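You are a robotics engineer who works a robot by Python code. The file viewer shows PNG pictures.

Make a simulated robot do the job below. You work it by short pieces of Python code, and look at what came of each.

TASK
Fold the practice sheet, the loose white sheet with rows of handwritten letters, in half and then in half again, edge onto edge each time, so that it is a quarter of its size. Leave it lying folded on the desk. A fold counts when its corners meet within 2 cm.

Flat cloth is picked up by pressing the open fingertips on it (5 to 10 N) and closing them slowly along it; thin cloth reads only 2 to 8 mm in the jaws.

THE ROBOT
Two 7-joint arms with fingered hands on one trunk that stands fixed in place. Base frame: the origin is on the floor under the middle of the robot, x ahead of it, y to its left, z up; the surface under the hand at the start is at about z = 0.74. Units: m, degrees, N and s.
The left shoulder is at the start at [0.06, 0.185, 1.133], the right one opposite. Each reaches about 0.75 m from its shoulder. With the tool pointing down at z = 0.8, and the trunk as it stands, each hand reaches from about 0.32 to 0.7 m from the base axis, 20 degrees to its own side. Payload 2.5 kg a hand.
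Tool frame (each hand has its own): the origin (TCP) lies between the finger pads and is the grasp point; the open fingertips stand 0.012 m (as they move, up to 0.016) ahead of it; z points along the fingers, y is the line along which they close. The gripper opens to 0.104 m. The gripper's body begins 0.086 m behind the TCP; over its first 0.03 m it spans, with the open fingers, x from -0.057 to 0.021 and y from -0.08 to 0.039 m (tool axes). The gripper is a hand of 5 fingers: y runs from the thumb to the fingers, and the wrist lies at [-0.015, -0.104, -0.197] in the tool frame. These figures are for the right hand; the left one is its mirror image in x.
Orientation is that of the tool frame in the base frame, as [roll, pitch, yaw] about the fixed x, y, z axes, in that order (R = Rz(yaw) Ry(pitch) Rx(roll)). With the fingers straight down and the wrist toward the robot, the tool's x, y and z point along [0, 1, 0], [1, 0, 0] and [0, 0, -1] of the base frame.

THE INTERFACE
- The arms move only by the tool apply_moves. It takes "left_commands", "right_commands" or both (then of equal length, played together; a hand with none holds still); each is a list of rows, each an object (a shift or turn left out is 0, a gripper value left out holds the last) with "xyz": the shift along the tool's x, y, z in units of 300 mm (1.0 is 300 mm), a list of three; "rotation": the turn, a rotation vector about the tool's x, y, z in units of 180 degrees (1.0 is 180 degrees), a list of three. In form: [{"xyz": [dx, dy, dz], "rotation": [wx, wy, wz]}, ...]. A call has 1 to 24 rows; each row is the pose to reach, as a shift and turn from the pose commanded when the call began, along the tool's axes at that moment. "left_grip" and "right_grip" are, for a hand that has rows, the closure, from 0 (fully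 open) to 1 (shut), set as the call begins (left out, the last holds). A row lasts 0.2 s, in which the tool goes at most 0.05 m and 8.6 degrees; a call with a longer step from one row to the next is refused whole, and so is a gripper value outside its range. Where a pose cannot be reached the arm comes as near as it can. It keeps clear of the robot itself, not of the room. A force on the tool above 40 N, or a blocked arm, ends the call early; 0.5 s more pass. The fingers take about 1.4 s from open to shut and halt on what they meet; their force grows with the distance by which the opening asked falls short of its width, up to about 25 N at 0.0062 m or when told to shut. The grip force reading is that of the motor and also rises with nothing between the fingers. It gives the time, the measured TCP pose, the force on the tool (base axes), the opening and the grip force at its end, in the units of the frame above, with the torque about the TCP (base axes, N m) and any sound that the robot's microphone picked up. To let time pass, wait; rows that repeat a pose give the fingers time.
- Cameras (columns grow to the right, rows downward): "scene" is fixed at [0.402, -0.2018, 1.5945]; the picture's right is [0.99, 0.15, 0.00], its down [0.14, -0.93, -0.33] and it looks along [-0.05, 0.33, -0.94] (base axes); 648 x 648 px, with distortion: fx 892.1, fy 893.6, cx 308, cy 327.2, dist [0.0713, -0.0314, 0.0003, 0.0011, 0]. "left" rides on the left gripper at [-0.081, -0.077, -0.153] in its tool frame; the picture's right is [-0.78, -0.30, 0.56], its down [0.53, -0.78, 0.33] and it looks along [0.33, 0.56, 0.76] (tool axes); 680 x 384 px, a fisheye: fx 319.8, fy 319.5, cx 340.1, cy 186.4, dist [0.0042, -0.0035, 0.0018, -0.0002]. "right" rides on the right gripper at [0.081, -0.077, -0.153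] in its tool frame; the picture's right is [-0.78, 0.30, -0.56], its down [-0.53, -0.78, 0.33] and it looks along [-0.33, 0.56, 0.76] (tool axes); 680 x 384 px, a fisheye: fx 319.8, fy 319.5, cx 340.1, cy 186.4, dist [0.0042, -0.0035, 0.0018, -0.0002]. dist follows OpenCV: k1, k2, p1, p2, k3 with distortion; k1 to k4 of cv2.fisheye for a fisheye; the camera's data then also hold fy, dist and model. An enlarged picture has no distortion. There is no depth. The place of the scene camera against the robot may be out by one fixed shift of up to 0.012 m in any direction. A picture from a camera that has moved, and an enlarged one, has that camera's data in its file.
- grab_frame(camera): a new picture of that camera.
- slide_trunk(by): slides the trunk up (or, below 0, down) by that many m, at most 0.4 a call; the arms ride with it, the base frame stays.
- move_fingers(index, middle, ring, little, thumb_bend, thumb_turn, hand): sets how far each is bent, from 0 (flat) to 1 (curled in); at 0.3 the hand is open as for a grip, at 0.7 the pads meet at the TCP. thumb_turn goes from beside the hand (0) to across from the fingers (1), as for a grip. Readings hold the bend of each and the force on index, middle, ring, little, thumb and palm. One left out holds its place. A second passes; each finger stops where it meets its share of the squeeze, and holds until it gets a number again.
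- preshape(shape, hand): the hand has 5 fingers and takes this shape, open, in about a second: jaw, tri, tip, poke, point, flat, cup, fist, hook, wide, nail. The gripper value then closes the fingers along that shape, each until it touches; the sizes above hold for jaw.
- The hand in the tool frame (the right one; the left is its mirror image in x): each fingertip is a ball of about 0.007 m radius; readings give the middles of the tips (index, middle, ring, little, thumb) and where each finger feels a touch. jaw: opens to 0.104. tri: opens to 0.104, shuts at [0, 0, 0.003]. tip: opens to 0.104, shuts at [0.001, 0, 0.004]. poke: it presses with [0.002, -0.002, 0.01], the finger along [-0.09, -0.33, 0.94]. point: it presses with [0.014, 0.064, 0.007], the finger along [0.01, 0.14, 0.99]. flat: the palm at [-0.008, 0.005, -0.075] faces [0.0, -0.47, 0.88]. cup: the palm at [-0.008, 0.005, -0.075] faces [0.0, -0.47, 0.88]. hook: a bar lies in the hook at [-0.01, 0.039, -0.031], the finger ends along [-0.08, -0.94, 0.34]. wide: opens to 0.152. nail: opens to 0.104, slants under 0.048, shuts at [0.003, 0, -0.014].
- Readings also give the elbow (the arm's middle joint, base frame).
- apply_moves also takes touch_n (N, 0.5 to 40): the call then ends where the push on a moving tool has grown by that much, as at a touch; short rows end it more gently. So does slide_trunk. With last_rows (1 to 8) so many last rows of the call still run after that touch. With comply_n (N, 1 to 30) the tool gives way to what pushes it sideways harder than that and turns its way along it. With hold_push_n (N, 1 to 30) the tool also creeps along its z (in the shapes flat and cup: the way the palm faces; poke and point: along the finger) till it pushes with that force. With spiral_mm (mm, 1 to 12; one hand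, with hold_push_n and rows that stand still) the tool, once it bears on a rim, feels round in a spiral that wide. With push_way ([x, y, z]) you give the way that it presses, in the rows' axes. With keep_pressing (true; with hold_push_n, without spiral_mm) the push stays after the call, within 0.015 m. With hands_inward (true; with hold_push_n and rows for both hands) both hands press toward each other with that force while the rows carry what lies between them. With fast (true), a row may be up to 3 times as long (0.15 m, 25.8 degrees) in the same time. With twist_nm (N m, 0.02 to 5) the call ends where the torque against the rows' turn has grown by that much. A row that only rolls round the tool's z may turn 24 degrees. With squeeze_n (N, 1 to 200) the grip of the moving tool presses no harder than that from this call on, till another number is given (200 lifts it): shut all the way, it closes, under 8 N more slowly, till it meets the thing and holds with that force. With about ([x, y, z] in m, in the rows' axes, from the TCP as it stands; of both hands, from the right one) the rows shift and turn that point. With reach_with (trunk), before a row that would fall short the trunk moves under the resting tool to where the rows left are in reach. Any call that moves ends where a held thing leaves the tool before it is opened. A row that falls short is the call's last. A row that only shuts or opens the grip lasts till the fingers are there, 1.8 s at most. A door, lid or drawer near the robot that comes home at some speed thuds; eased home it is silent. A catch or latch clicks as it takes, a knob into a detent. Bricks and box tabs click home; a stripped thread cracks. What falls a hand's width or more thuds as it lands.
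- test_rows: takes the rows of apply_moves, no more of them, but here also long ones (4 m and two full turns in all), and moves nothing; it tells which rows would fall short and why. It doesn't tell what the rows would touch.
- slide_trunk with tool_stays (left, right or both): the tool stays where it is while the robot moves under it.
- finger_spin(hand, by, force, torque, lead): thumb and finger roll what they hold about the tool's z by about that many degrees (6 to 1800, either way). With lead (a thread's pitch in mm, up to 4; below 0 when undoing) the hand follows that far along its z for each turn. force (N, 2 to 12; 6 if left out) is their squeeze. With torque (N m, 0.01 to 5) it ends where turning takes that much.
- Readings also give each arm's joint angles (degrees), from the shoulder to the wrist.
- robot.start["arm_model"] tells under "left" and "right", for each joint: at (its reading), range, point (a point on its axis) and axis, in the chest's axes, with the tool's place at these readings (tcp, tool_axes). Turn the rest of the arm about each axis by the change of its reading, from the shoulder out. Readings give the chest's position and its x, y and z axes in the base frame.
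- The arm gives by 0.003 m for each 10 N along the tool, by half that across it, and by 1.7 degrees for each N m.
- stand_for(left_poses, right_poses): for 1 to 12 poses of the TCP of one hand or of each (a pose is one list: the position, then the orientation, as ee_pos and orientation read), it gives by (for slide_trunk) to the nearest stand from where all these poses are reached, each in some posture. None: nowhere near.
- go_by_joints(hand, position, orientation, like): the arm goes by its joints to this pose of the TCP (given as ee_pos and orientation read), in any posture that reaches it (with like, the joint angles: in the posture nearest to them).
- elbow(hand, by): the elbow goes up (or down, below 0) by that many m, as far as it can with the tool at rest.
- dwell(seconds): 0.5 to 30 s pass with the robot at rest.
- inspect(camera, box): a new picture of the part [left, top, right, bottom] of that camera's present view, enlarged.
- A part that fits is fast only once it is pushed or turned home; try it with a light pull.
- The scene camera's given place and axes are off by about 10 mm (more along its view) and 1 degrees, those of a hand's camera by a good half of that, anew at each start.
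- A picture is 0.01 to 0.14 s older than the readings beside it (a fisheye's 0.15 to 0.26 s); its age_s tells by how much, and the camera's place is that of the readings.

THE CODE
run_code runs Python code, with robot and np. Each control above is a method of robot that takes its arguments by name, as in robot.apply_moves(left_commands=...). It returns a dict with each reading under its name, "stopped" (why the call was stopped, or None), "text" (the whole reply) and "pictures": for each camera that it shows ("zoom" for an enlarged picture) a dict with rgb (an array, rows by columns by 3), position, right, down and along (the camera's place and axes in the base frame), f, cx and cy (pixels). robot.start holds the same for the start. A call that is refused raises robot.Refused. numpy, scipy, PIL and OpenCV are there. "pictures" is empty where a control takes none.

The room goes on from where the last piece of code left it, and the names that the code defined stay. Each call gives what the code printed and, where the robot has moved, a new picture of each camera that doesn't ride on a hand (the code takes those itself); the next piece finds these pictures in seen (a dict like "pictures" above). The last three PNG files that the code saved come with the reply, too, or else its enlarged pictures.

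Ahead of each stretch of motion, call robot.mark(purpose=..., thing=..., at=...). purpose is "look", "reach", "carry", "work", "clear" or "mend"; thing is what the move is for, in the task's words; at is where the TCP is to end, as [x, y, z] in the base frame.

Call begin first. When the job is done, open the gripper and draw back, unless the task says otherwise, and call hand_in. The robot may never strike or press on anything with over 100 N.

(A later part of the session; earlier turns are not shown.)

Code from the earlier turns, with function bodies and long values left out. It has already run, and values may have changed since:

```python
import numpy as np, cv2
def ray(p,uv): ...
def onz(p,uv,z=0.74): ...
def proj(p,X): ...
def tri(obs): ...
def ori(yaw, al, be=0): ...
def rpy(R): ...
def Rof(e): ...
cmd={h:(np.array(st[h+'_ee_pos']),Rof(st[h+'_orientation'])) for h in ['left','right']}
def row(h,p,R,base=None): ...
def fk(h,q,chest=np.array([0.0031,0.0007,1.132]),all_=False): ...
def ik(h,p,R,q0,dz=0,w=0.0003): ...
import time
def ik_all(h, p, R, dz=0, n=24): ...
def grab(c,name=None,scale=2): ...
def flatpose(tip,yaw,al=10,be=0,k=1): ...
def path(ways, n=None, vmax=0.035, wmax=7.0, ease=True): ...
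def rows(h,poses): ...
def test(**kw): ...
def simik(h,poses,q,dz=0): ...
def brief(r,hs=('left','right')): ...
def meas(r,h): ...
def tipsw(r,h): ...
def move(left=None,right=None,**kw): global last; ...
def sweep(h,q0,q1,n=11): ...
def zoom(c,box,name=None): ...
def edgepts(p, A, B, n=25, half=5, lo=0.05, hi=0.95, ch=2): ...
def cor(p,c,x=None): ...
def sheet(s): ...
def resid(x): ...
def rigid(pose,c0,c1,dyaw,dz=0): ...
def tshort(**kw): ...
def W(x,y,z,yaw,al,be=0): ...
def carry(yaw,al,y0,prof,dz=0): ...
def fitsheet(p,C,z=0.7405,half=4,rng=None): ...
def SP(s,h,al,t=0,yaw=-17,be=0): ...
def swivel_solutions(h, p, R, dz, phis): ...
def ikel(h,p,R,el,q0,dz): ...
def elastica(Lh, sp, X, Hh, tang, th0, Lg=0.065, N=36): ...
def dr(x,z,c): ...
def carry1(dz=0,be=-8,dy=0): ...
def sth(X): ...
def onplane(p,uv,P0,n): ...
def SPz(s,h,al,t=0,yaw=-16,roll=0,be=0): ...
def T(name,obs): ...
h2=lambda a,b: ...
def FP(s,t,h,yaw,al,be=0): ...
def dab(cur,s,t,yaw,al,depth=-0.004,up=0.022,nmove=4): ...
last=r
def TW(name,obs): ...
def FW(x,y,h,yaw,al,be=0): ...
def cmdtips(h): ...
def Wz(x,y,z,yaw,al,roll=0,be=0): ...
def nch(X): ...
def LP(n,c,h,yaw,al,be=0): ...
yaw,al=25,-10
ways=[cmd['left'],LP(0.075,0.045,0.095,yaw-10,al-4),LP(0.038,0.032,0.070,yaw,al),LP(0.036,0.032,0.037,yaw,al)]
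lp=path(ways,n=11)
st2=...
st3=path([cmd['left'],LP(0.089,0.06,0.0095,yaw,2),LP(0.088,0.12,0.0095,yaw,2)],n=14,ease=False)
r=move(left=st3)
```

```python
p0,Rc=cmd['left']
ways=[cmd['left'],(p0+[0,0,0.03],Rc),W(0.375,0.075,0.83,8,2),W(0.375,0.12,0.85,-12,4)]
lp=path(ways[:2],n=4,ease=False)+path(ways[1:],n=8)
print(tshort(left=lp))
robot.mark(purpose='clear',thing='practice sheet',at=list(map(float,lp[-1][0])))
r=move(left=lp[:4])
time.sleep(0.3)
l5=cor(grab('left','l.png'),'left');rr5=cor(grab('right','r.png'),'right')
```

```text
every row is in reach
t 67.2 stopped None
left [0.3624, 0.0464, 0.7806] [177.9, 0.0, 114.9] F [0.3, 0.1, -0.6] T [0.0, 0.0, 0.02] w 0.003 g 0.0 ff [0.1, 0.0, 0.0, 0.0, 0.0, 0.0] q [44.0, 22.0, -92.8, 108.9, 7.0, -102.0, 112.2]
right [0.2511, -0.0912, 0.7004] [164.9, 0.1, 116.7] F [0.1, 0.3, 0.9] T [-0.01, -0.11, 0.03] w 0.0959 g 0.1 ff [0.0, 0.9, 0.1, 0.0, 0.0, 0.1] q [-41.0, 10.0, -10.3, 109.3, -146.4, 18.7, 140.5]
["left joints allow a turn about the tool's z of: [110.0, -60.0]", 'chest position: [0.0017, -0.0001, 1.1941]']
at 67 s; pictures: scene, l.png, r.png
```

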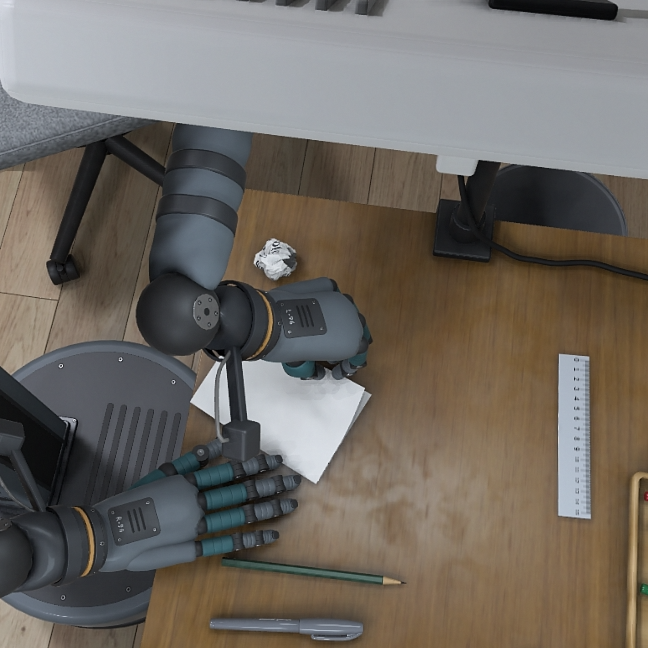

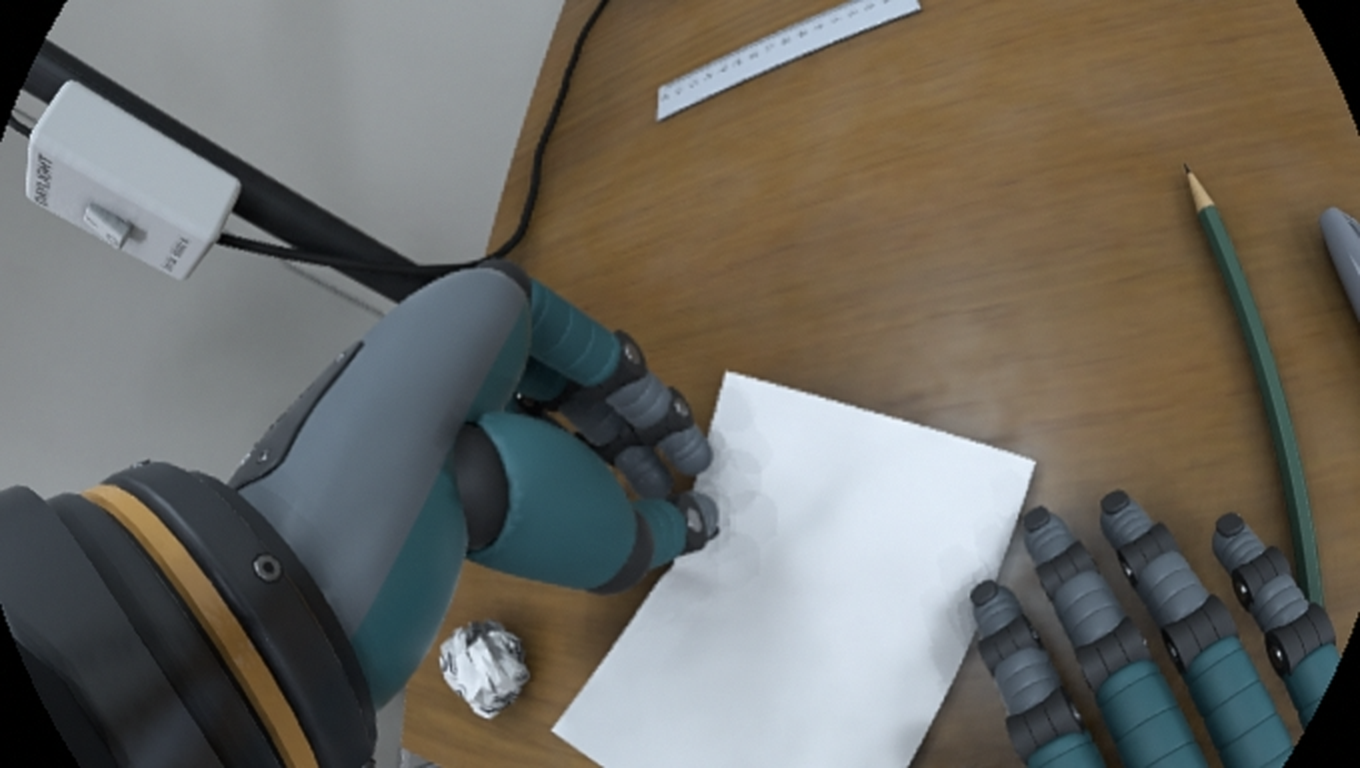

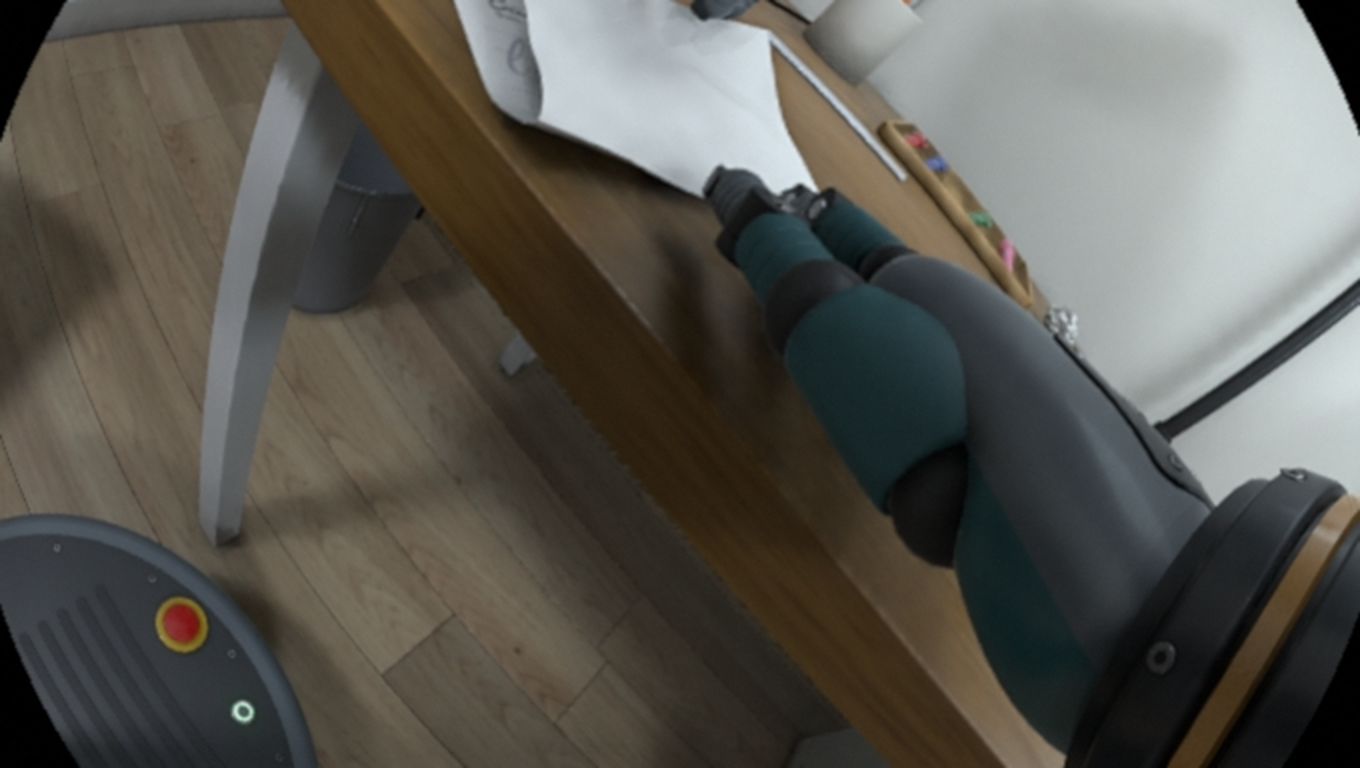

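```python
zl=cor(zoom('left',[300,200,410,310],'b.png'),'left')
zr=cor(zoom('right',[260,0,420,110],'c.png'),'right')
zs=cor(zoom('scene',[250,325,380,455],'a.png'),'scene')
print(tipsw(last,'left'))
```

```text
[[0.3738 0.0444 0.7762]
 [0.3664 0.0602 0.7768]
 [0.3598 0.0761 0.7813]
 [0.3551 0.0893 0.793 ]
 [0.3535 0.0424 0.7773]]
at 67 s; pictures: b.png, c.png, a.png
```

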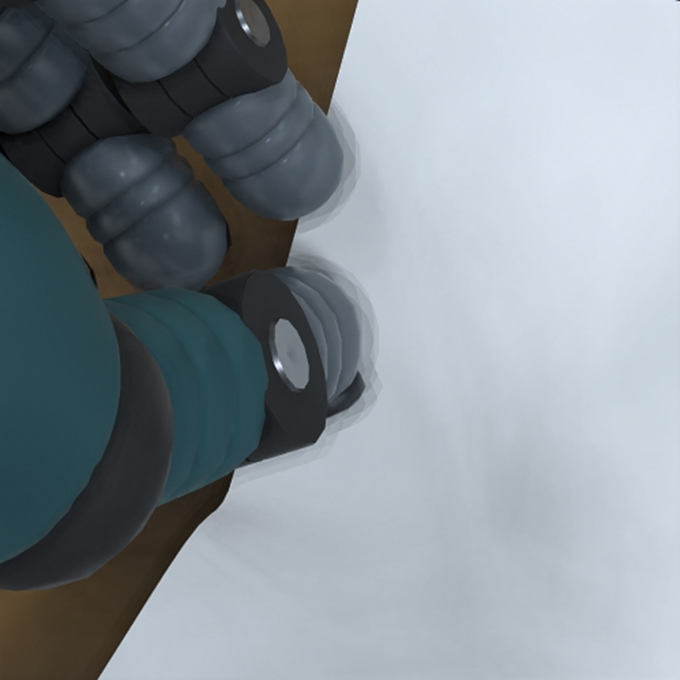

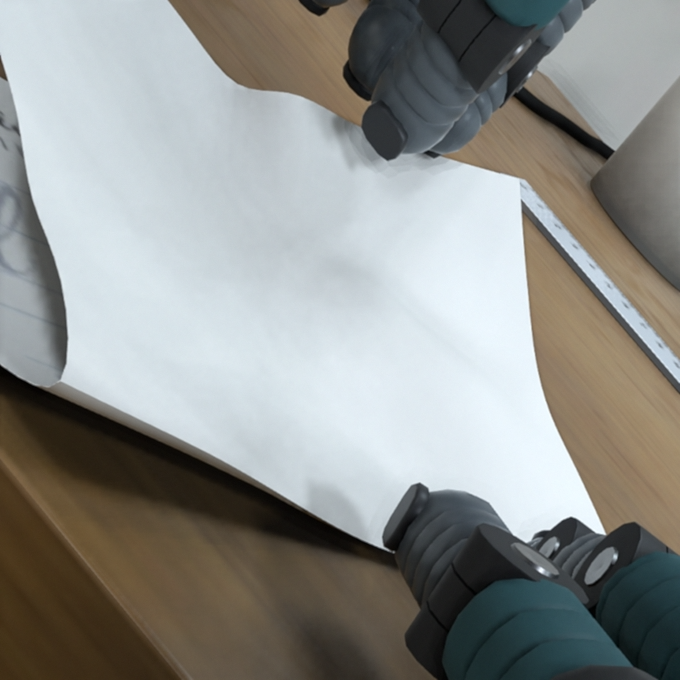

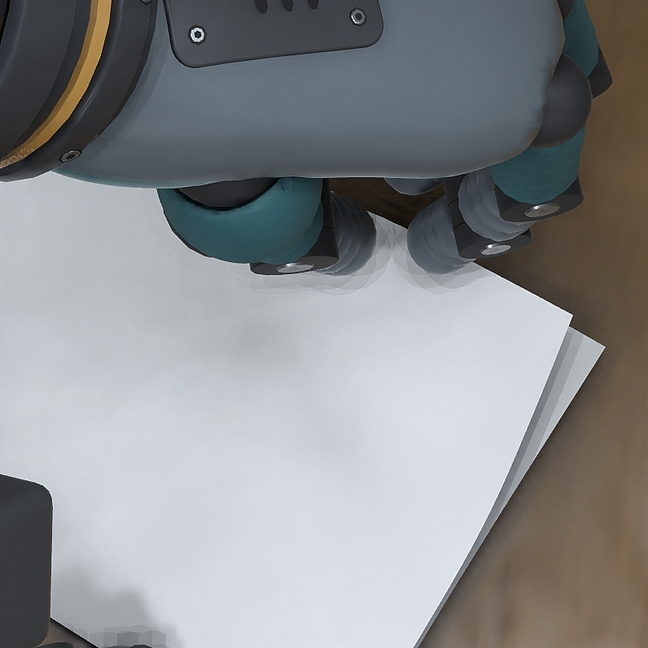

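```python
p0,Rc=cmd['left']
lp=path([cmd['left'],W(0.367,0.052,0.815,20,2),W(0.375,0.085,0.845,5,3),W(0.375,0.125,0.855,-12,4)],n=9)
print(tshort(left=lp))
robot.mark(purpose='clear',thing='practice sheet',at=list(map(float,lp[-1][0])))
r=move(left=lp)
time.sleep(0.5)
l5=cor(grab('left','l.png'),'left');zr=cor(zoom('right',[200,0,440,160],'c.png'),'right');rr5=cor(grab('right'),'right');zs=cor(zoom('scene',[170,280,390,500],'a.png'),'scene')
```

```text
every row is in reach
t 70.3 stopped None
left [0.3735, 0.1239, 0.8531] [175.9, -0.1, 78.3] F [-0.8, -0.3, 0.2] T [0.02, 0.02, -0.03] w 0.003 g 0.1 ff [0.0, 0.0, 0.1, 0.0, 0.1, 0.0] q [59.0, 57.6, -96.8, 132.0, 13.2, -66.1, 81.0]
right [0.252, -0.0921, 0.6994] [165.1, 0.0, 116.7] F [-0.3, 0.4, -0.1] T [-0.01, -0.01, -0.02] w 0.0959 g 0.0 ff [0.0, 0.4, 0.0, 0.0, 0.1, 0.0] q [-41.1, 9.7, -10.1, 109.7, -146.7, 19.2, 140.6]
["left joints allow a turn about the tool's z of: [50.0, -90.0]", 'chest position: [0.0014, 0.0002, 1.1927]']
at 70 s; pictures: scene, l.png, c.png, a.png
```

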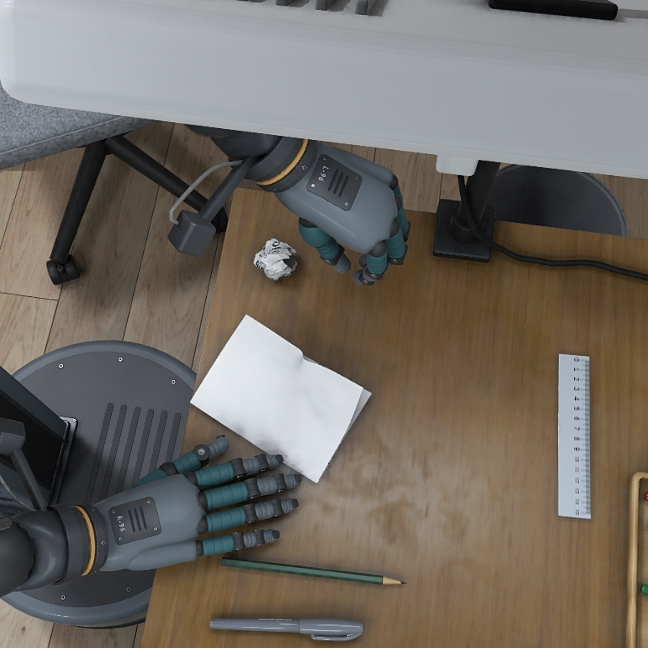

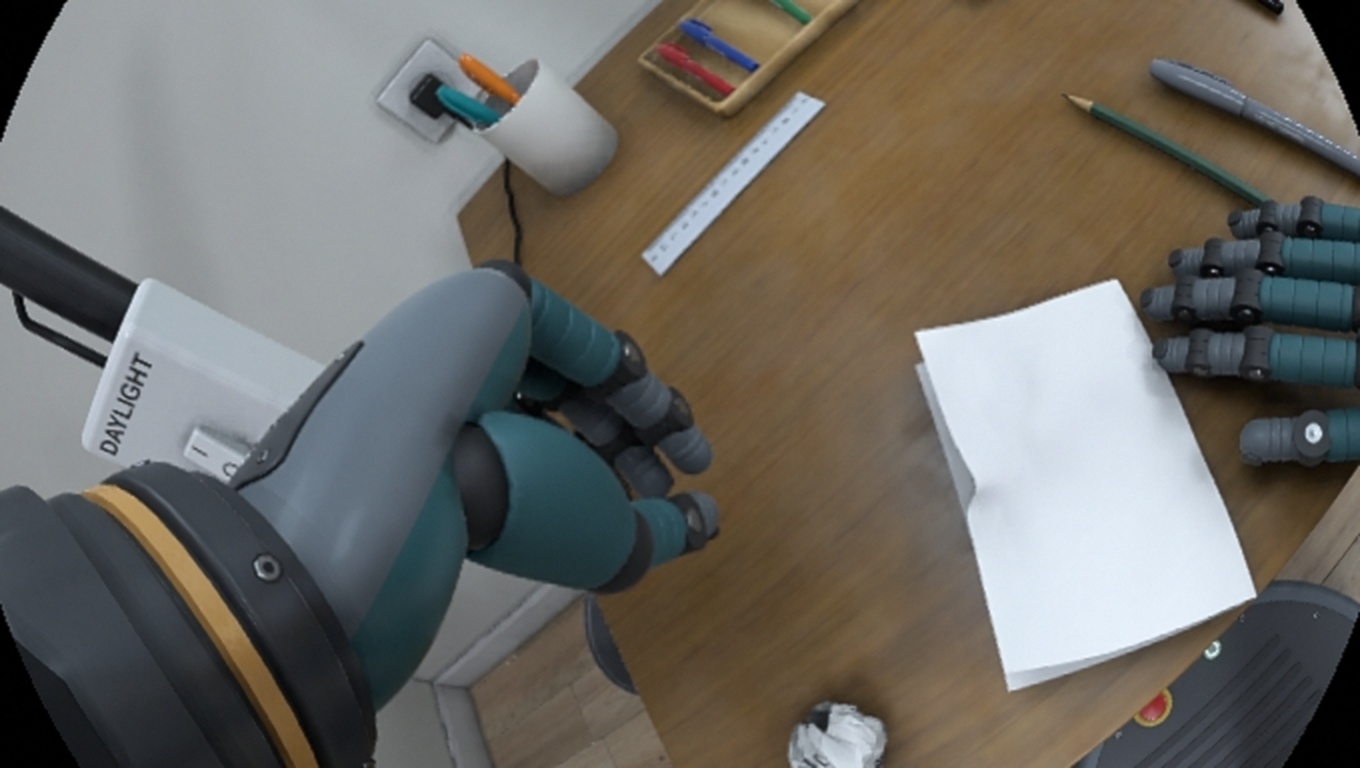

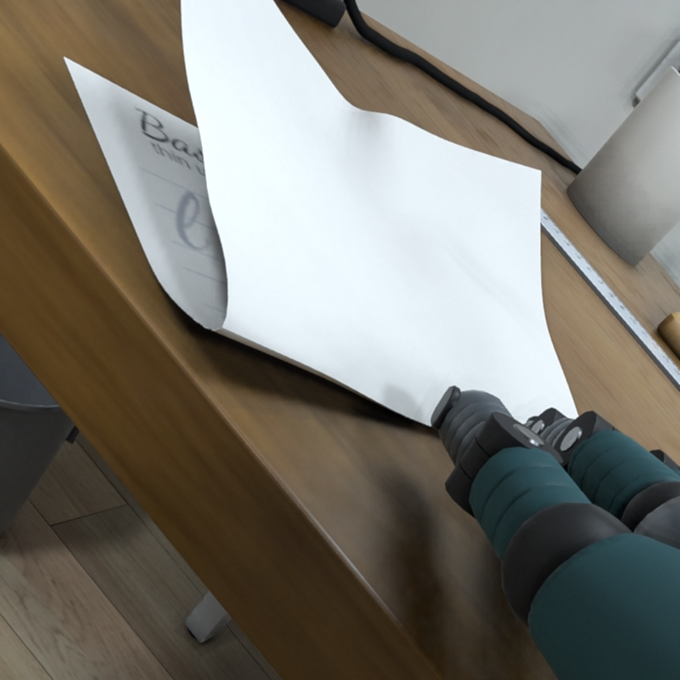

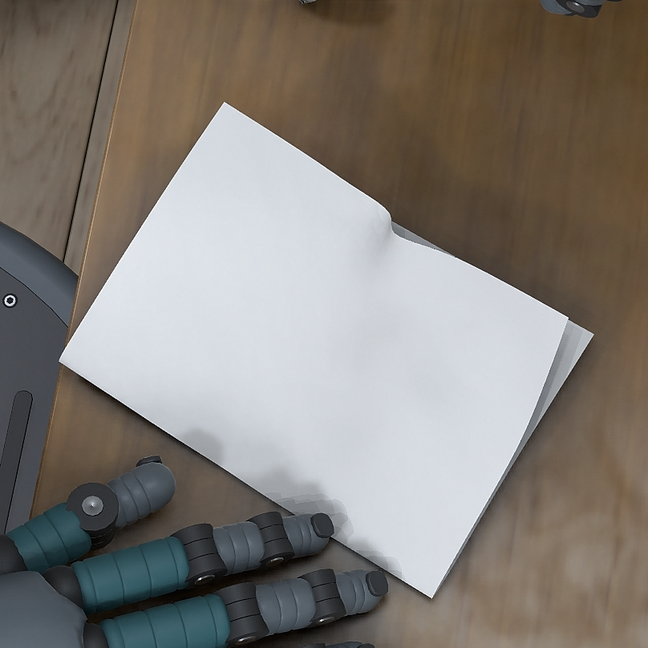

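```python
tR_=TW('top R',[(zs,[569,317]),(l5,h2(915,332)),(zr,[541,170])])
tL_=TW('top L',[(zs,[224,101]),(l5,h2(1006,674))])
lL_=TW('low L',[(l5,h2(1010,691)),(zr,[64,56])])
lR_=TW('low R',[(zs,[594,334]),(l5,h2(916,366))])
cL_=TW('cr L',[(zs,[59,360]),(l5,h2(1256,596)),(zr,[222,329])])
cR_=TW('cr R',[(zs,[432,599]),(l5,h2(1116,279))])
kk=TW('kink',[(zs,[392,222]),(l5,h2(972,497)),(zr,[360,110])])
print(np.degrees(np.arctan2(*(cR_-cL_)[[1,0]])),np.linalg.norm(cR_-cL_))
print(tipsw(last,'right'))
```

```text
top R [0.3986 0.0324 0.786 ] [0.4 0.9 0.9]
top L [0.2764 0.0865 0.7922] [0.6 0.6]
low L [0.2716 0.095  0.7418] [0.5 0.5]
low R [0.4076 0.0382 0.7494] [0.7 0.7]
cr L [0.2328 0.0019 0.7515] [0.5 0.9 0.5]
cr R [ 0.3679 -0.0565  0.7453] [0. 0.]
kink [0.3363 0.0607 0.7697] [0.4 2.3 2.2]
-23.365621203432863 0.14724043269428708
[[ 0.3244 -0.0426  0.7482]
 [ 0.344  -0.058   0.7468]
 [ 0.3451 -0.0817  0.7474]
 [ 0.3327 -0.1131  0.7548]
 [ 0.2722 -0.0372  0.7592]]
at 70 s; pictures: none, as the robot has not moved
```

```python
u2=(cR_-cL_);u2[2]=0;u2/=np.linalg.norm(u2);v2=np.array([-u2[1],u2[0],0]);O2=np.array([cL_[0],cL_[1],0.7392])
def st2_(X): X=np.atleast_2d(X)-O2;return np.round(np.stack([X@u2,X@v2,X[:,2]],1)*1000,1)
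print(st2_(np.array([tR_,tL_,lL_,lR_,cL_,cR_,kk])))
print('top left edge',st2_(onplane(zr,[[224,325],[228,300],[226,265],[212,210],[198,130],[186,60],[181,2]],O2+u2*0.002,u2)))
print('low left edge',st2_(onplane(zr,[[218,331],[200,324],[180,308],[162,287],[140,240],[100,143],[64,56]],O2,u2)))
print('top right edge',st2_(onplane(zr,[[577,415],[562,372],[549,338],[542,290],[541,230],[541,170]],O2+u2*0.144,u2)))
zl=cor(zoom('left',[440,120,650,360],'b.png'),'left')
```

```text
[[140.1  93.8  46.8]
 [  6.5  95.   53. ]
 [ -1.4 100.9   2.6]
 [146.  102.7  10.2]
 [  0.    0.   12.3]
 [147.1   0.    6.1]
 [ 71.7  95.1  30.5]]
top left edge [[ 2.   3.6 10.8]
 [ 2.   6.5 14.2]
 [ 2.  12.4 17.3]
 [ 2.  24.8 19.9]
 [ 2.  41.7 25.2]
 [ 2.  56.9 30. ]
 [ 2.  68.1 35.2]]
low left edge [[ -0.    1.4  10.6]
 [  0.    7.1   7.1]
 [  0.   15.2   3.8]
 [ -0.   24.    1.4]
 [ -0.   39.3   0.7]
 [  0.   72.2   0.7]
 [  0.  106.1   0.7]]
top right edge [[144.   18.5  11.5]
 [144.   34.6  15. ]
 [144.   48.1  17.6]
 [144.   64.   24.4]
 [144.   81.5  35.1]
 [144.   98.6  46. ]]
at 70 s; pictures: b.png
```

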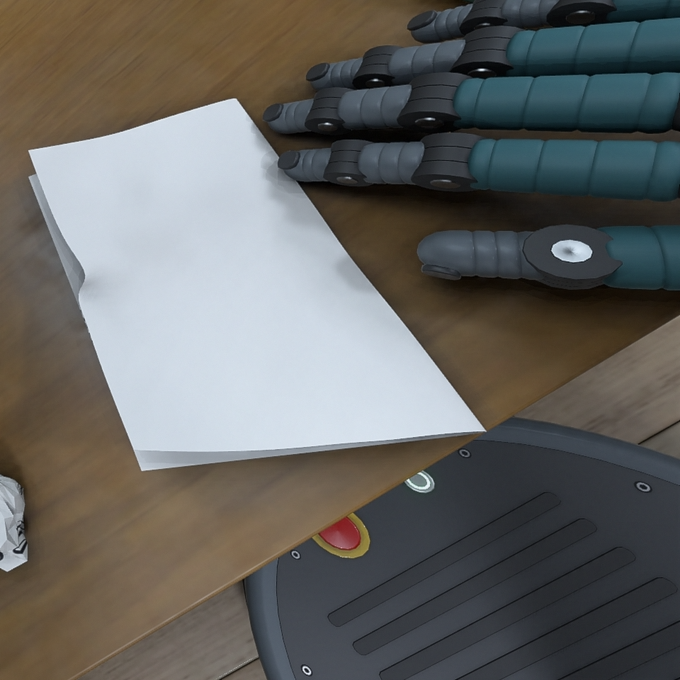

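```python
def S2(s,t,h): return O2+u2*s+v2*t+[0,0,h]
def FR(s,t,h,yaw,al,be=0): return flatpose(S2(s,t,h),yaw,al,be)
TF=np.array(last['right_fingertips']);print(TF)
print(cmdtips('right'),tipsw(last,'right'))
cmd['right']=meas(last,'right')
cur=cmd['right'];tip=cur[0]+cur[1]@TF[1]
ways=[cur,FW(tip[0]-0.004,tip[1]-0.003,0.028,30,13),FW(0.337,-0.04,0.045,48,14),FR(0.103,0.015,0.036,65,15),FR(0.103,0.015,0.024,66.6,15)]
rp=path(ways,n=10)
print(tshort(right=rp+[FR(0.103,0.015,0.0,66.6,15),FR(0.058,0.005,0.0,72,15)]))
print(st2_(rp[-1][0]+TF@rp[-1][1].T))
```

```text
[[ 0.0117  0.0966 -0.0248]
 [-0.0109  0.1064 -0.0207]
 [-0.0325  0.0972 -0.0238]
 [-0.055   0.0748 -0.0374]
 [ 0.04    0.0567 -0.0468]]
[[ 0.324 -0.043  0.749]
 [ 0.344 -0.059  0.746]
 [ 0.344 -0.082  0.748]
 [ 0.333 -0.113  0.755]
 [ 0.272 -0.037  0.76 ]] [[ 0.3244 -0.0426  0.7482]
 [ 0.344  -0.058   0.7468]
 [ 0.3451 -0.0817  0.7474]
 [ 0.3327 -0.1131  0.7548]
 [ 0.2722 -0.0372  0.7592]]
every row is in reach
[[ 80.4   4.5  25.4]
 [103.   15.   24. ]
 [124.6   5.3  24.6]
 [147.1 -19.9  32. ]
 [ 52.1 -39.7  36.3]]
at 70 s; pictures: scene
```

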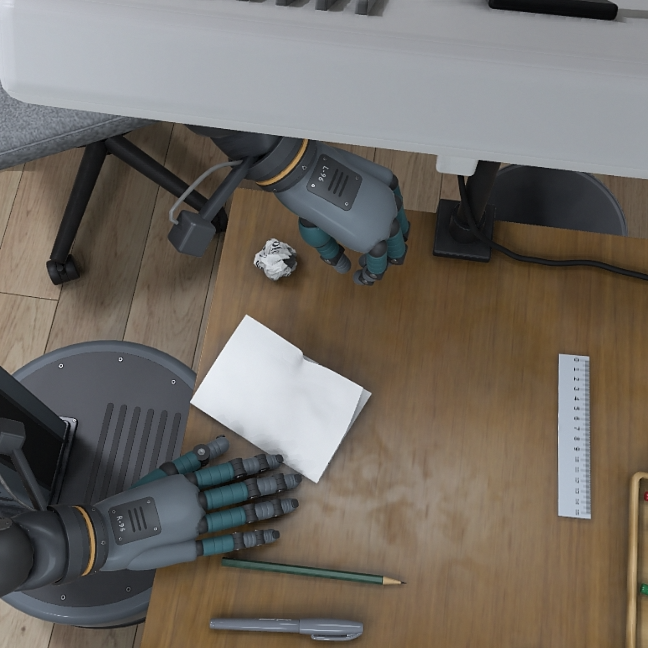

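```python
IDXL=np.array([-0.0062,0.0089,0.0041])
def L2(s,t,h,yaw,al,be=0,pt=IDXL):
    R=ori(yaw,al,be);return S2(s,t,h)-R@pt,R
rp=path(ways,n=10)+[FR(0.103,0.015,h,66.6,15) for h in (0.017,0.011,0.006)]
for be in (10,-10): print(be,st2_(L2(0.056,0.004,0.007,-23,-8,be)[0]+np.array(last['left_fingertips'])@ori(-23,-8,be).T))
LH=L2(0.052,0.008,0.055,-23,-8,10)
lp=path([cmd['left'],LH],n=13)
print(tshort(left=lp+[L2(0.056,0.004,0.007,-23,-8,10),L2(0.03,0.004,0.007,-23,-8,10),L2(0.006,0.004,0.007,-23,-8,10)],right=rp+[rp[-1]]*3))
```

```text
10 [[56.3  3.7  6.3]
 [56.3 20.8  9.9]
 [57.7 37.  17.1]
 [60.9 48.8 30.7]
 [37.5  9.4 11.8]]
-10 [[56.3  3.5  6.4]
 [56.3 20.7  4. ]
 [57.7 38.4  5.2]
 [60.9 54.2 13.9]
 [37.5 10.7  9.7]]
every row is in reach
at 70 s; pictures: scene
```

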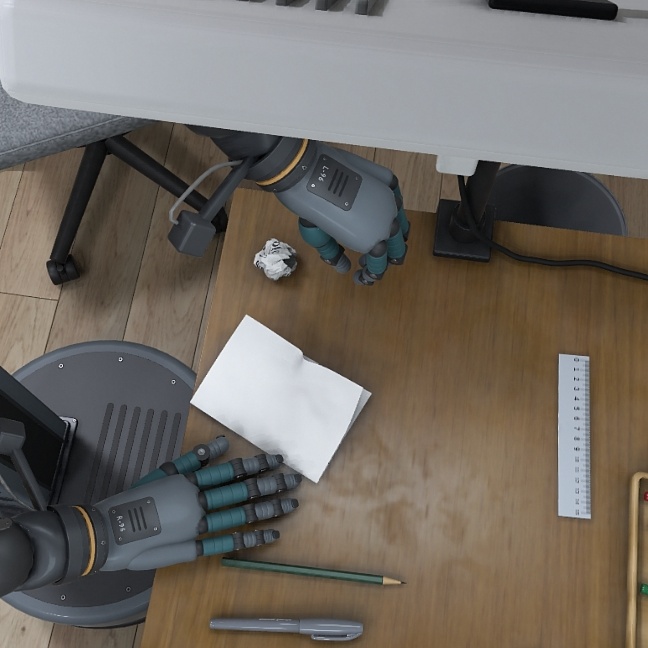

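```python
LH=L2(0.052,0.008,0.06,-23,-8,5)
lp=path([cmd['left'],L2(0.058,0.07,0.10,-19,-3,3),LH],n=13)
t=tshort(left=lp,right=rp);print(t)
robot.mark(purpose='reach',thing='fold of the practice sheet',at=list(map(float,rp[-1][0])))
r=move(left=lp,right=rp);print(st2_(tipsw(r,'right')))
def way(h,d=(0,0,-1)): return list(map(float,cmd[h][1].T@np.array(d,float)))
robot.mark(purpose='work',thing='fold of the practice sheet',at=list(map(float,rp[-1][0]-[0,0,0.008])))
r=move(right=[cmd['right']]*6,hold_push_n=12,keep_pressing=True,push_way=way('right'));print(st2_(tipsw(r,'right')))
time.sleep(0.3)
l5=cor(grab('left','l.png'),'left');rr5=cor(grab('right','r.png'),'right');zs=cor(zoom('scene',[170,280,390,500],'a.png'),'scene')
```

```text
every row is in reach
t 74.0 stopped None
left [0.2777, -0.0019, 0.8027] [-172.2, -4.8, 67.3] F [0.3, 0.2, -0.8] T [-0.01, 0.0, -0.03] w 0.003 g 0.0 ff [0.0, 0.1, 0.0, 0.0, 0.1, 0.0] q [52.0, 23.5, -102.9, 124.5, 15.9, -89.6, 82.1]
right [0.2831, -0.1101, 0.7002] [164.8, 0.2, 156.7] F [0.6, 0.7, 1.5] T [0.2, -0.1, -0.01] w 0.0959 g 0.0 ff [0.0, 0.0, 0.1, 0.1, 0.1, 0.1] q [-15.6, 35.0, -20.9, 96.1, -96.9, 41.5, 100.4]
["left joints allow a turn about the tool's z of: [70.0, -30.0]", "right joints allow a turn about the tool's z of: [60.0, -160.0]", 'chest position: [0.0024, -0.0009, 1.1952]']
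[[ 78.6   3.9  10.2]
 [100.5  14.8   8.3]
 [122.8   4.8   9.6]
 [145.3 -20.4  16.9]
 [ 50.3 -40.4  20.9]]
t 75.8 stopped None
left [0.2776, -0.002, 0.8027] [-172.2, -4.9, 67.3] F [0.5, 0.2, 0.7] T [0.02, -0.04, 0.0] w 0.003 g 0.1 ff [0.0, 0.0, 0.1, 0.0, 0.0, 0.0] q [52.1, 23.5, -102.8, 124.3, 16.0, -89.5, 82.0]
right [0.2856, -0.1092, 0.6957] [163.2, 0.3, 156.8] F [-1.1, -1.3, 10.1] T [0.91, -0.51, 0.08] w 0.0001 g 0.1 ff [0.1, 0.2, 0.1, 0.1, 0.0, 0.0] q [-15.3, 33.8, -20.4, 93.4, -93.1, 41.8, 95.2]
["right joints allow a turn about the tool's z of: [60.0, -160.0]", 'chest position: [0.0021, -0.0014, 1.1936]']
[[ 80.2   4.5   8.1]
 [101.   15.9   8.3]
 [123.8   6.7   7.7]
 [147.  -20.1  14.2]
 [ 52.1 -40.4  17.5]]
at 76 s; pictures: scene, l.png, r.png, a.png
```

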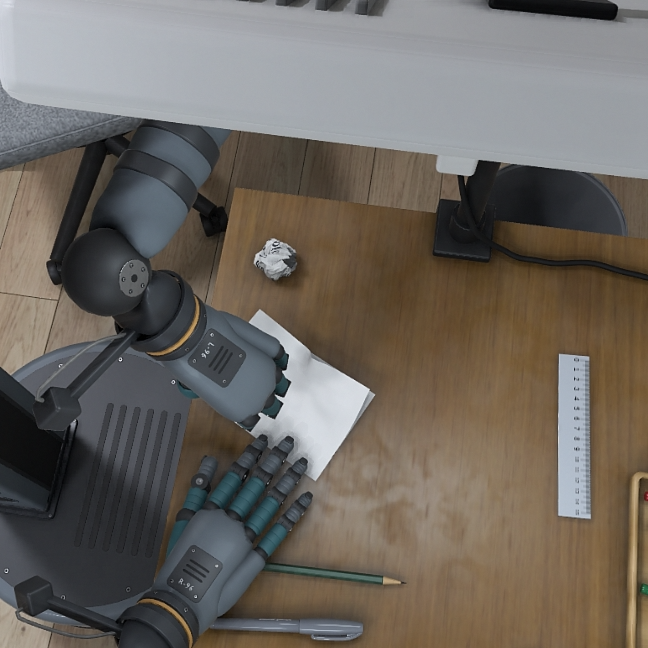

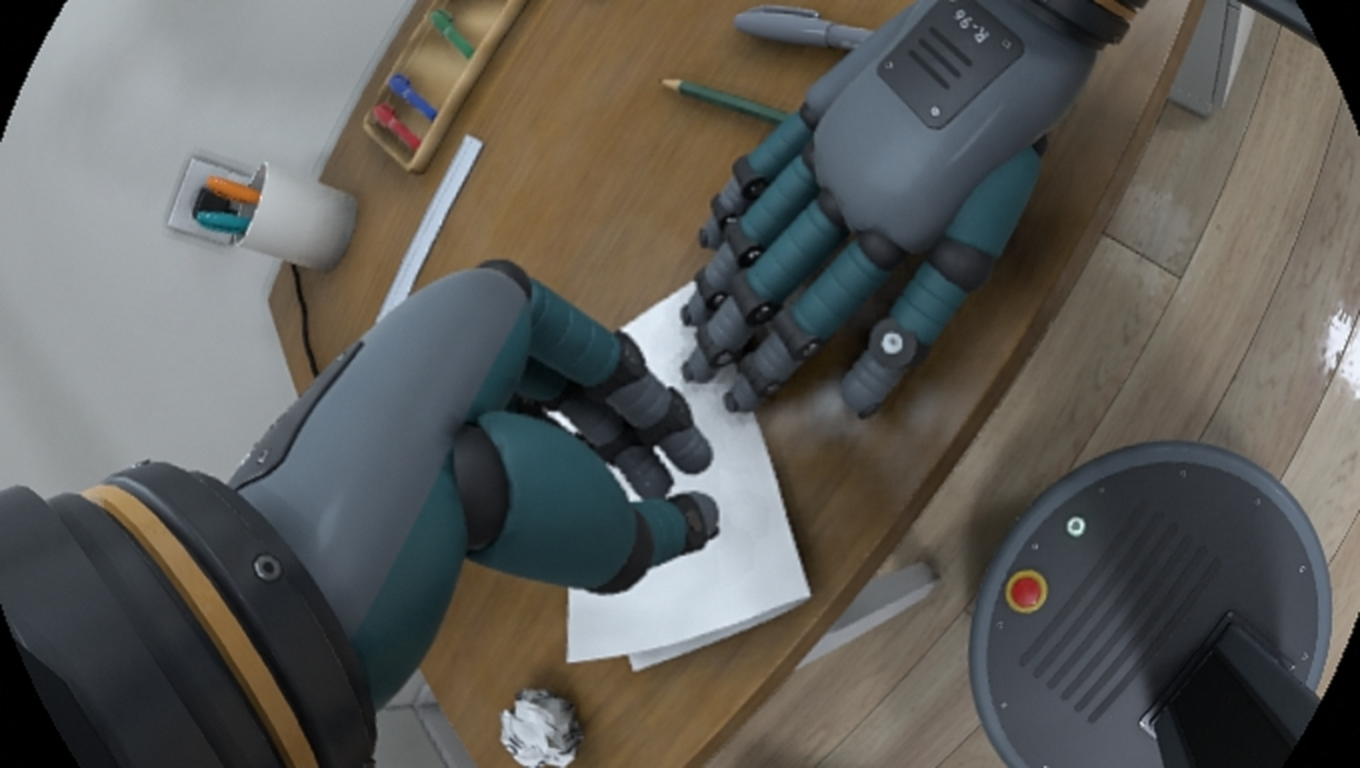

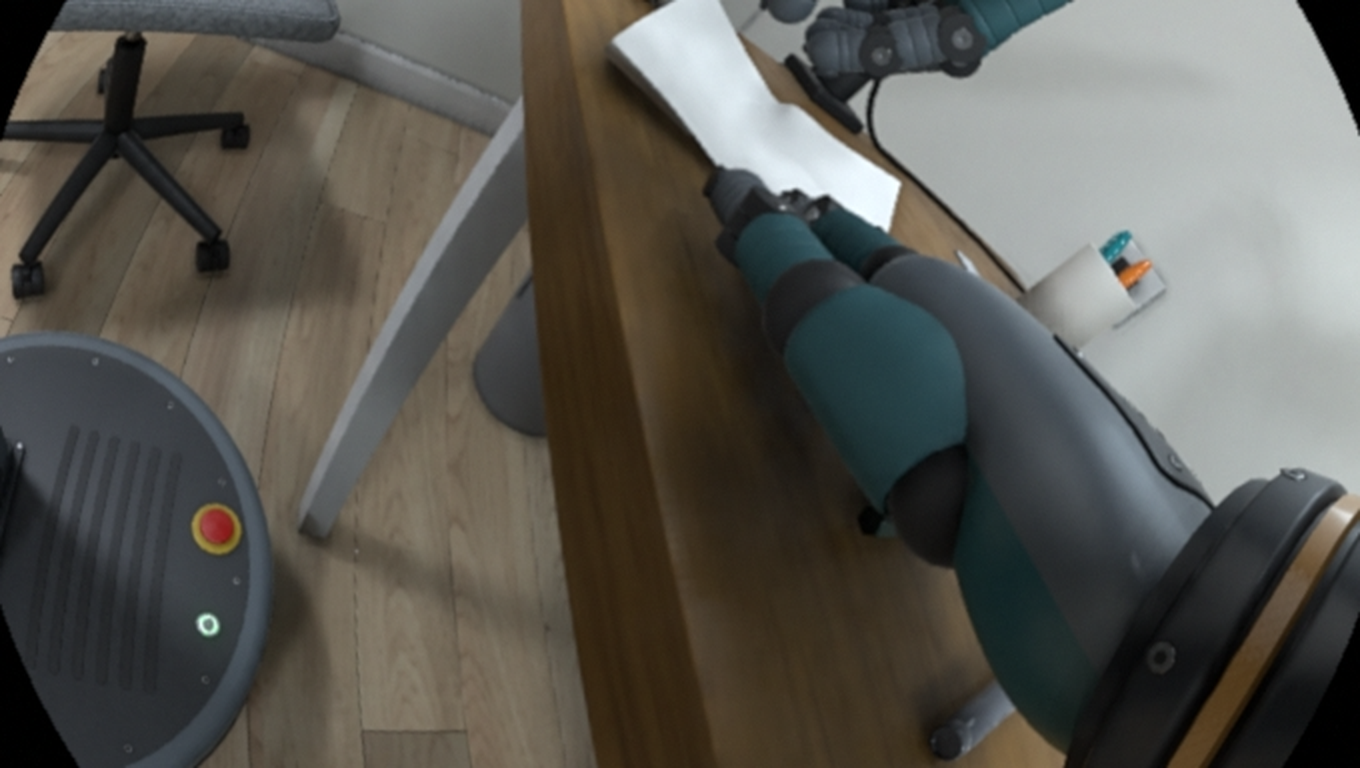

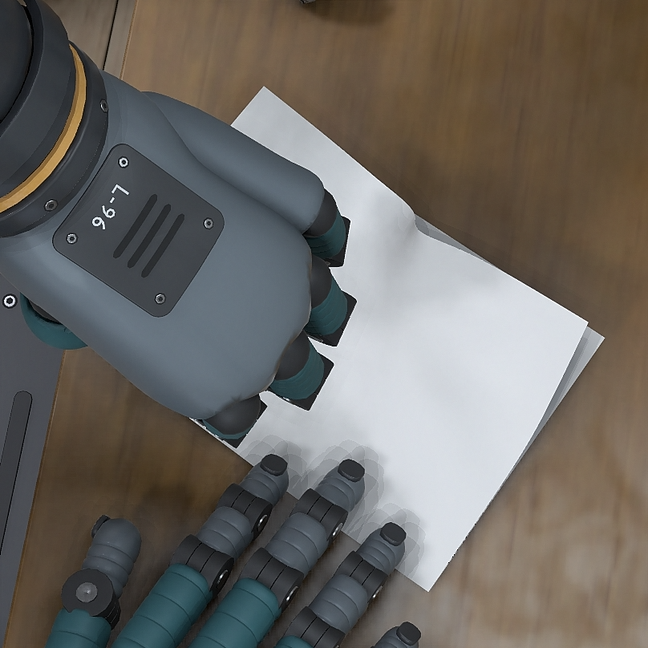

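```python
cL_=TW('cr L',[(l5,h2(810,596)),(rr5,h2(610,44))])
cR_=onz(zs,[[429,591]],0.742)[0]
lR_=onz(zs,[[605,337]],0.744)[0]
tL_=TW('top L',[(l5,h2(567,662)),(zs,[264,86])])
tR_=TW('top R',[(rr5,h2(901,184)),(zs,[588,321])])
lL_=onz(l5,[h2(633,670)],0.741)[0]
print(st2_(np.array([cL_,cR_,lR_,tL_,tR_,lL_])))
print(st2_(onz(zs,[[192,418],[250,463],[295,497],[400,571]],0.742)))
```

```text
cr L [0.2356 0.0133 0.7521] [0. 0.]
top L [0.2872 0.099  0.779 ] [0.1 0.1]
top R [0.4052 0.0378 0.7674] [0.2 0.2]
[[ -1.9  11.6  12.9]
 [144.5   2.2   2.8]
 [149.3 106.    4.8]
 [ 11.4 110.7  39.8]
 [144.  101.4  28.2]
 [  1.  111.3   1.8]]
[[ 46.5   9.1   2.8]
 [ 71.4   6.6   2.8]
 [ 90.4   5.    2.8]
 [133.    2.7   2.8]]
at 76 s; pictures: none, as the robot has not moved
```

```python
def setframe(a,b):
    global u2,v2,O2,yaw2
    u2=np.array([b[0]-a[0],b[1]-a[1],0.]);u2/=np.linalg.norm(u2);v2=np.array([-u2[1],u2[0],0]);O2=np.array([a[0],a[1],0.7392]);yaw2=np.degrees(np.arctan2(u2[1],u2[0]));print('yaw2',yaw2)
setframe(cL_,cR_);print(st2_(tipsw(last,'right')))
A_=L2(0.056,0.0035,0.011,-25,-8,5)
lp=path([cmd['left'],L2(0.056,0.004,0.022,-25,-8,5),A_],n=7)
stroke=path([A_,L2(0.005,0.0035,0.011,-25,-8,5)],n=10,ease=False)
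print(tshort(left=lp+stroke))
robot.mark(purpose='work',thing='fold of the practice sheet',at=list(map(float,stroke[-1][0])))
r=move(left=lp);print(st2_(tipsw(r,'left')))
r=move(left=[cmd['left']]*4,hold_push_n=7,push_way=way('left'));print(st2_(tipsw(r,'left')),st2_(tipsw(r,'right')))
time.sleep(0.3)
l5=cor(grab('left','l.png'),'left');rr5=cor(grab('right','r.png'),'right')
```

```text
yaw2 -27.041201155211944
[[ 82.4  -1.9   8.1]
 [102.5  10.9   8.3]
 [125.8   3.1   7.7]
 [150.7 -22.1  14.2]
 [ 57.2 -48.4  17.5]]
every row is in reach
t 78.3 stopped None
left [0.281, -0.0003, 0.7548] [-172.1, -5.2, 65.2] F [0.1, -0.1, 0.6] T [0.01, 0.02, -0.03] w 0.003 g 0.0 ff [0.0, 0.1, 0.0, 0.0, 0.0, 0.1] q [48.2, 23.8, -106.0, 115.4, 10.6, -80.2, 80.4]
right [0.2853, -0.1075, 0.6952] [162.7, 0.5, 156.8] F [-1.3, -0.2, 11.8] T [1.08, -0.7, 0.1] w 0.0001 g 0.0 ff [0.0, 0.1, 0.0, 0.0, 0.0, 0.0] q [-15.3, 33.6, -20.2, 93.1, -92.2, 41.9, 94.3]
["left joints allow a turn about the tool's z of: [60.0, -50.0]", 'chest position: [0.0018, -0.0013, 1.1936]']
[[55.4  2.8  9.1]
 [54.8 20.1 11.3]
 [55.6 36.9 17. ]
 [58.4 49.9 29.6]
 [36.6  9.5 13.8]]
t 79.5 stopped None
left [0.2827, -0.0019, 0.7539] [-172.5, -5.1, 65.2] F [1.6, 0.8, 6.5] T [-0.05, -0.06, 0.01] w 0.0023 g 0.0 ff [2.0, 0.0, 0.1, 0.1, 0.0, 0.0] q [47.9, 23.8, -105.9, 115.0, 10.0, -79.7, 80.5]
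right [0.2852, -0.1075, 0.6953] [162.6, 0.6, 156.8] F [-1.5, -2.1, 12.7] T [1.13, -0.7, 0.12] w 0.0001 g 0.1 ff [0.0, 0.2, 0.1, 0.0, 0.0, 0.0] q [-15.3, 33.6, -20.2, 93.1, -92.2, 41.9, 94.1]
["left joints allow a turn about the tool's z of: [60.0, -50.0]", 'chest position: [0.0006, -0.0019, 1.1936]']
[[55.1  2.7  9.9]
 [57.1 19.4 10.4]
 [57.9 36.2 16.2]
 [60.6 49.3 28.7]
 [38.5  7.9 14.1]] [[ 81.   -0.4   8.4]
 [103.2  11.6   7.4]
 [124.6   3.2   9.1]
 [149.3 -21.4  14.7]
 [ 55.8 -47.8  17.3]]
at 80 s; pictures: scene, l.png, r.png
```

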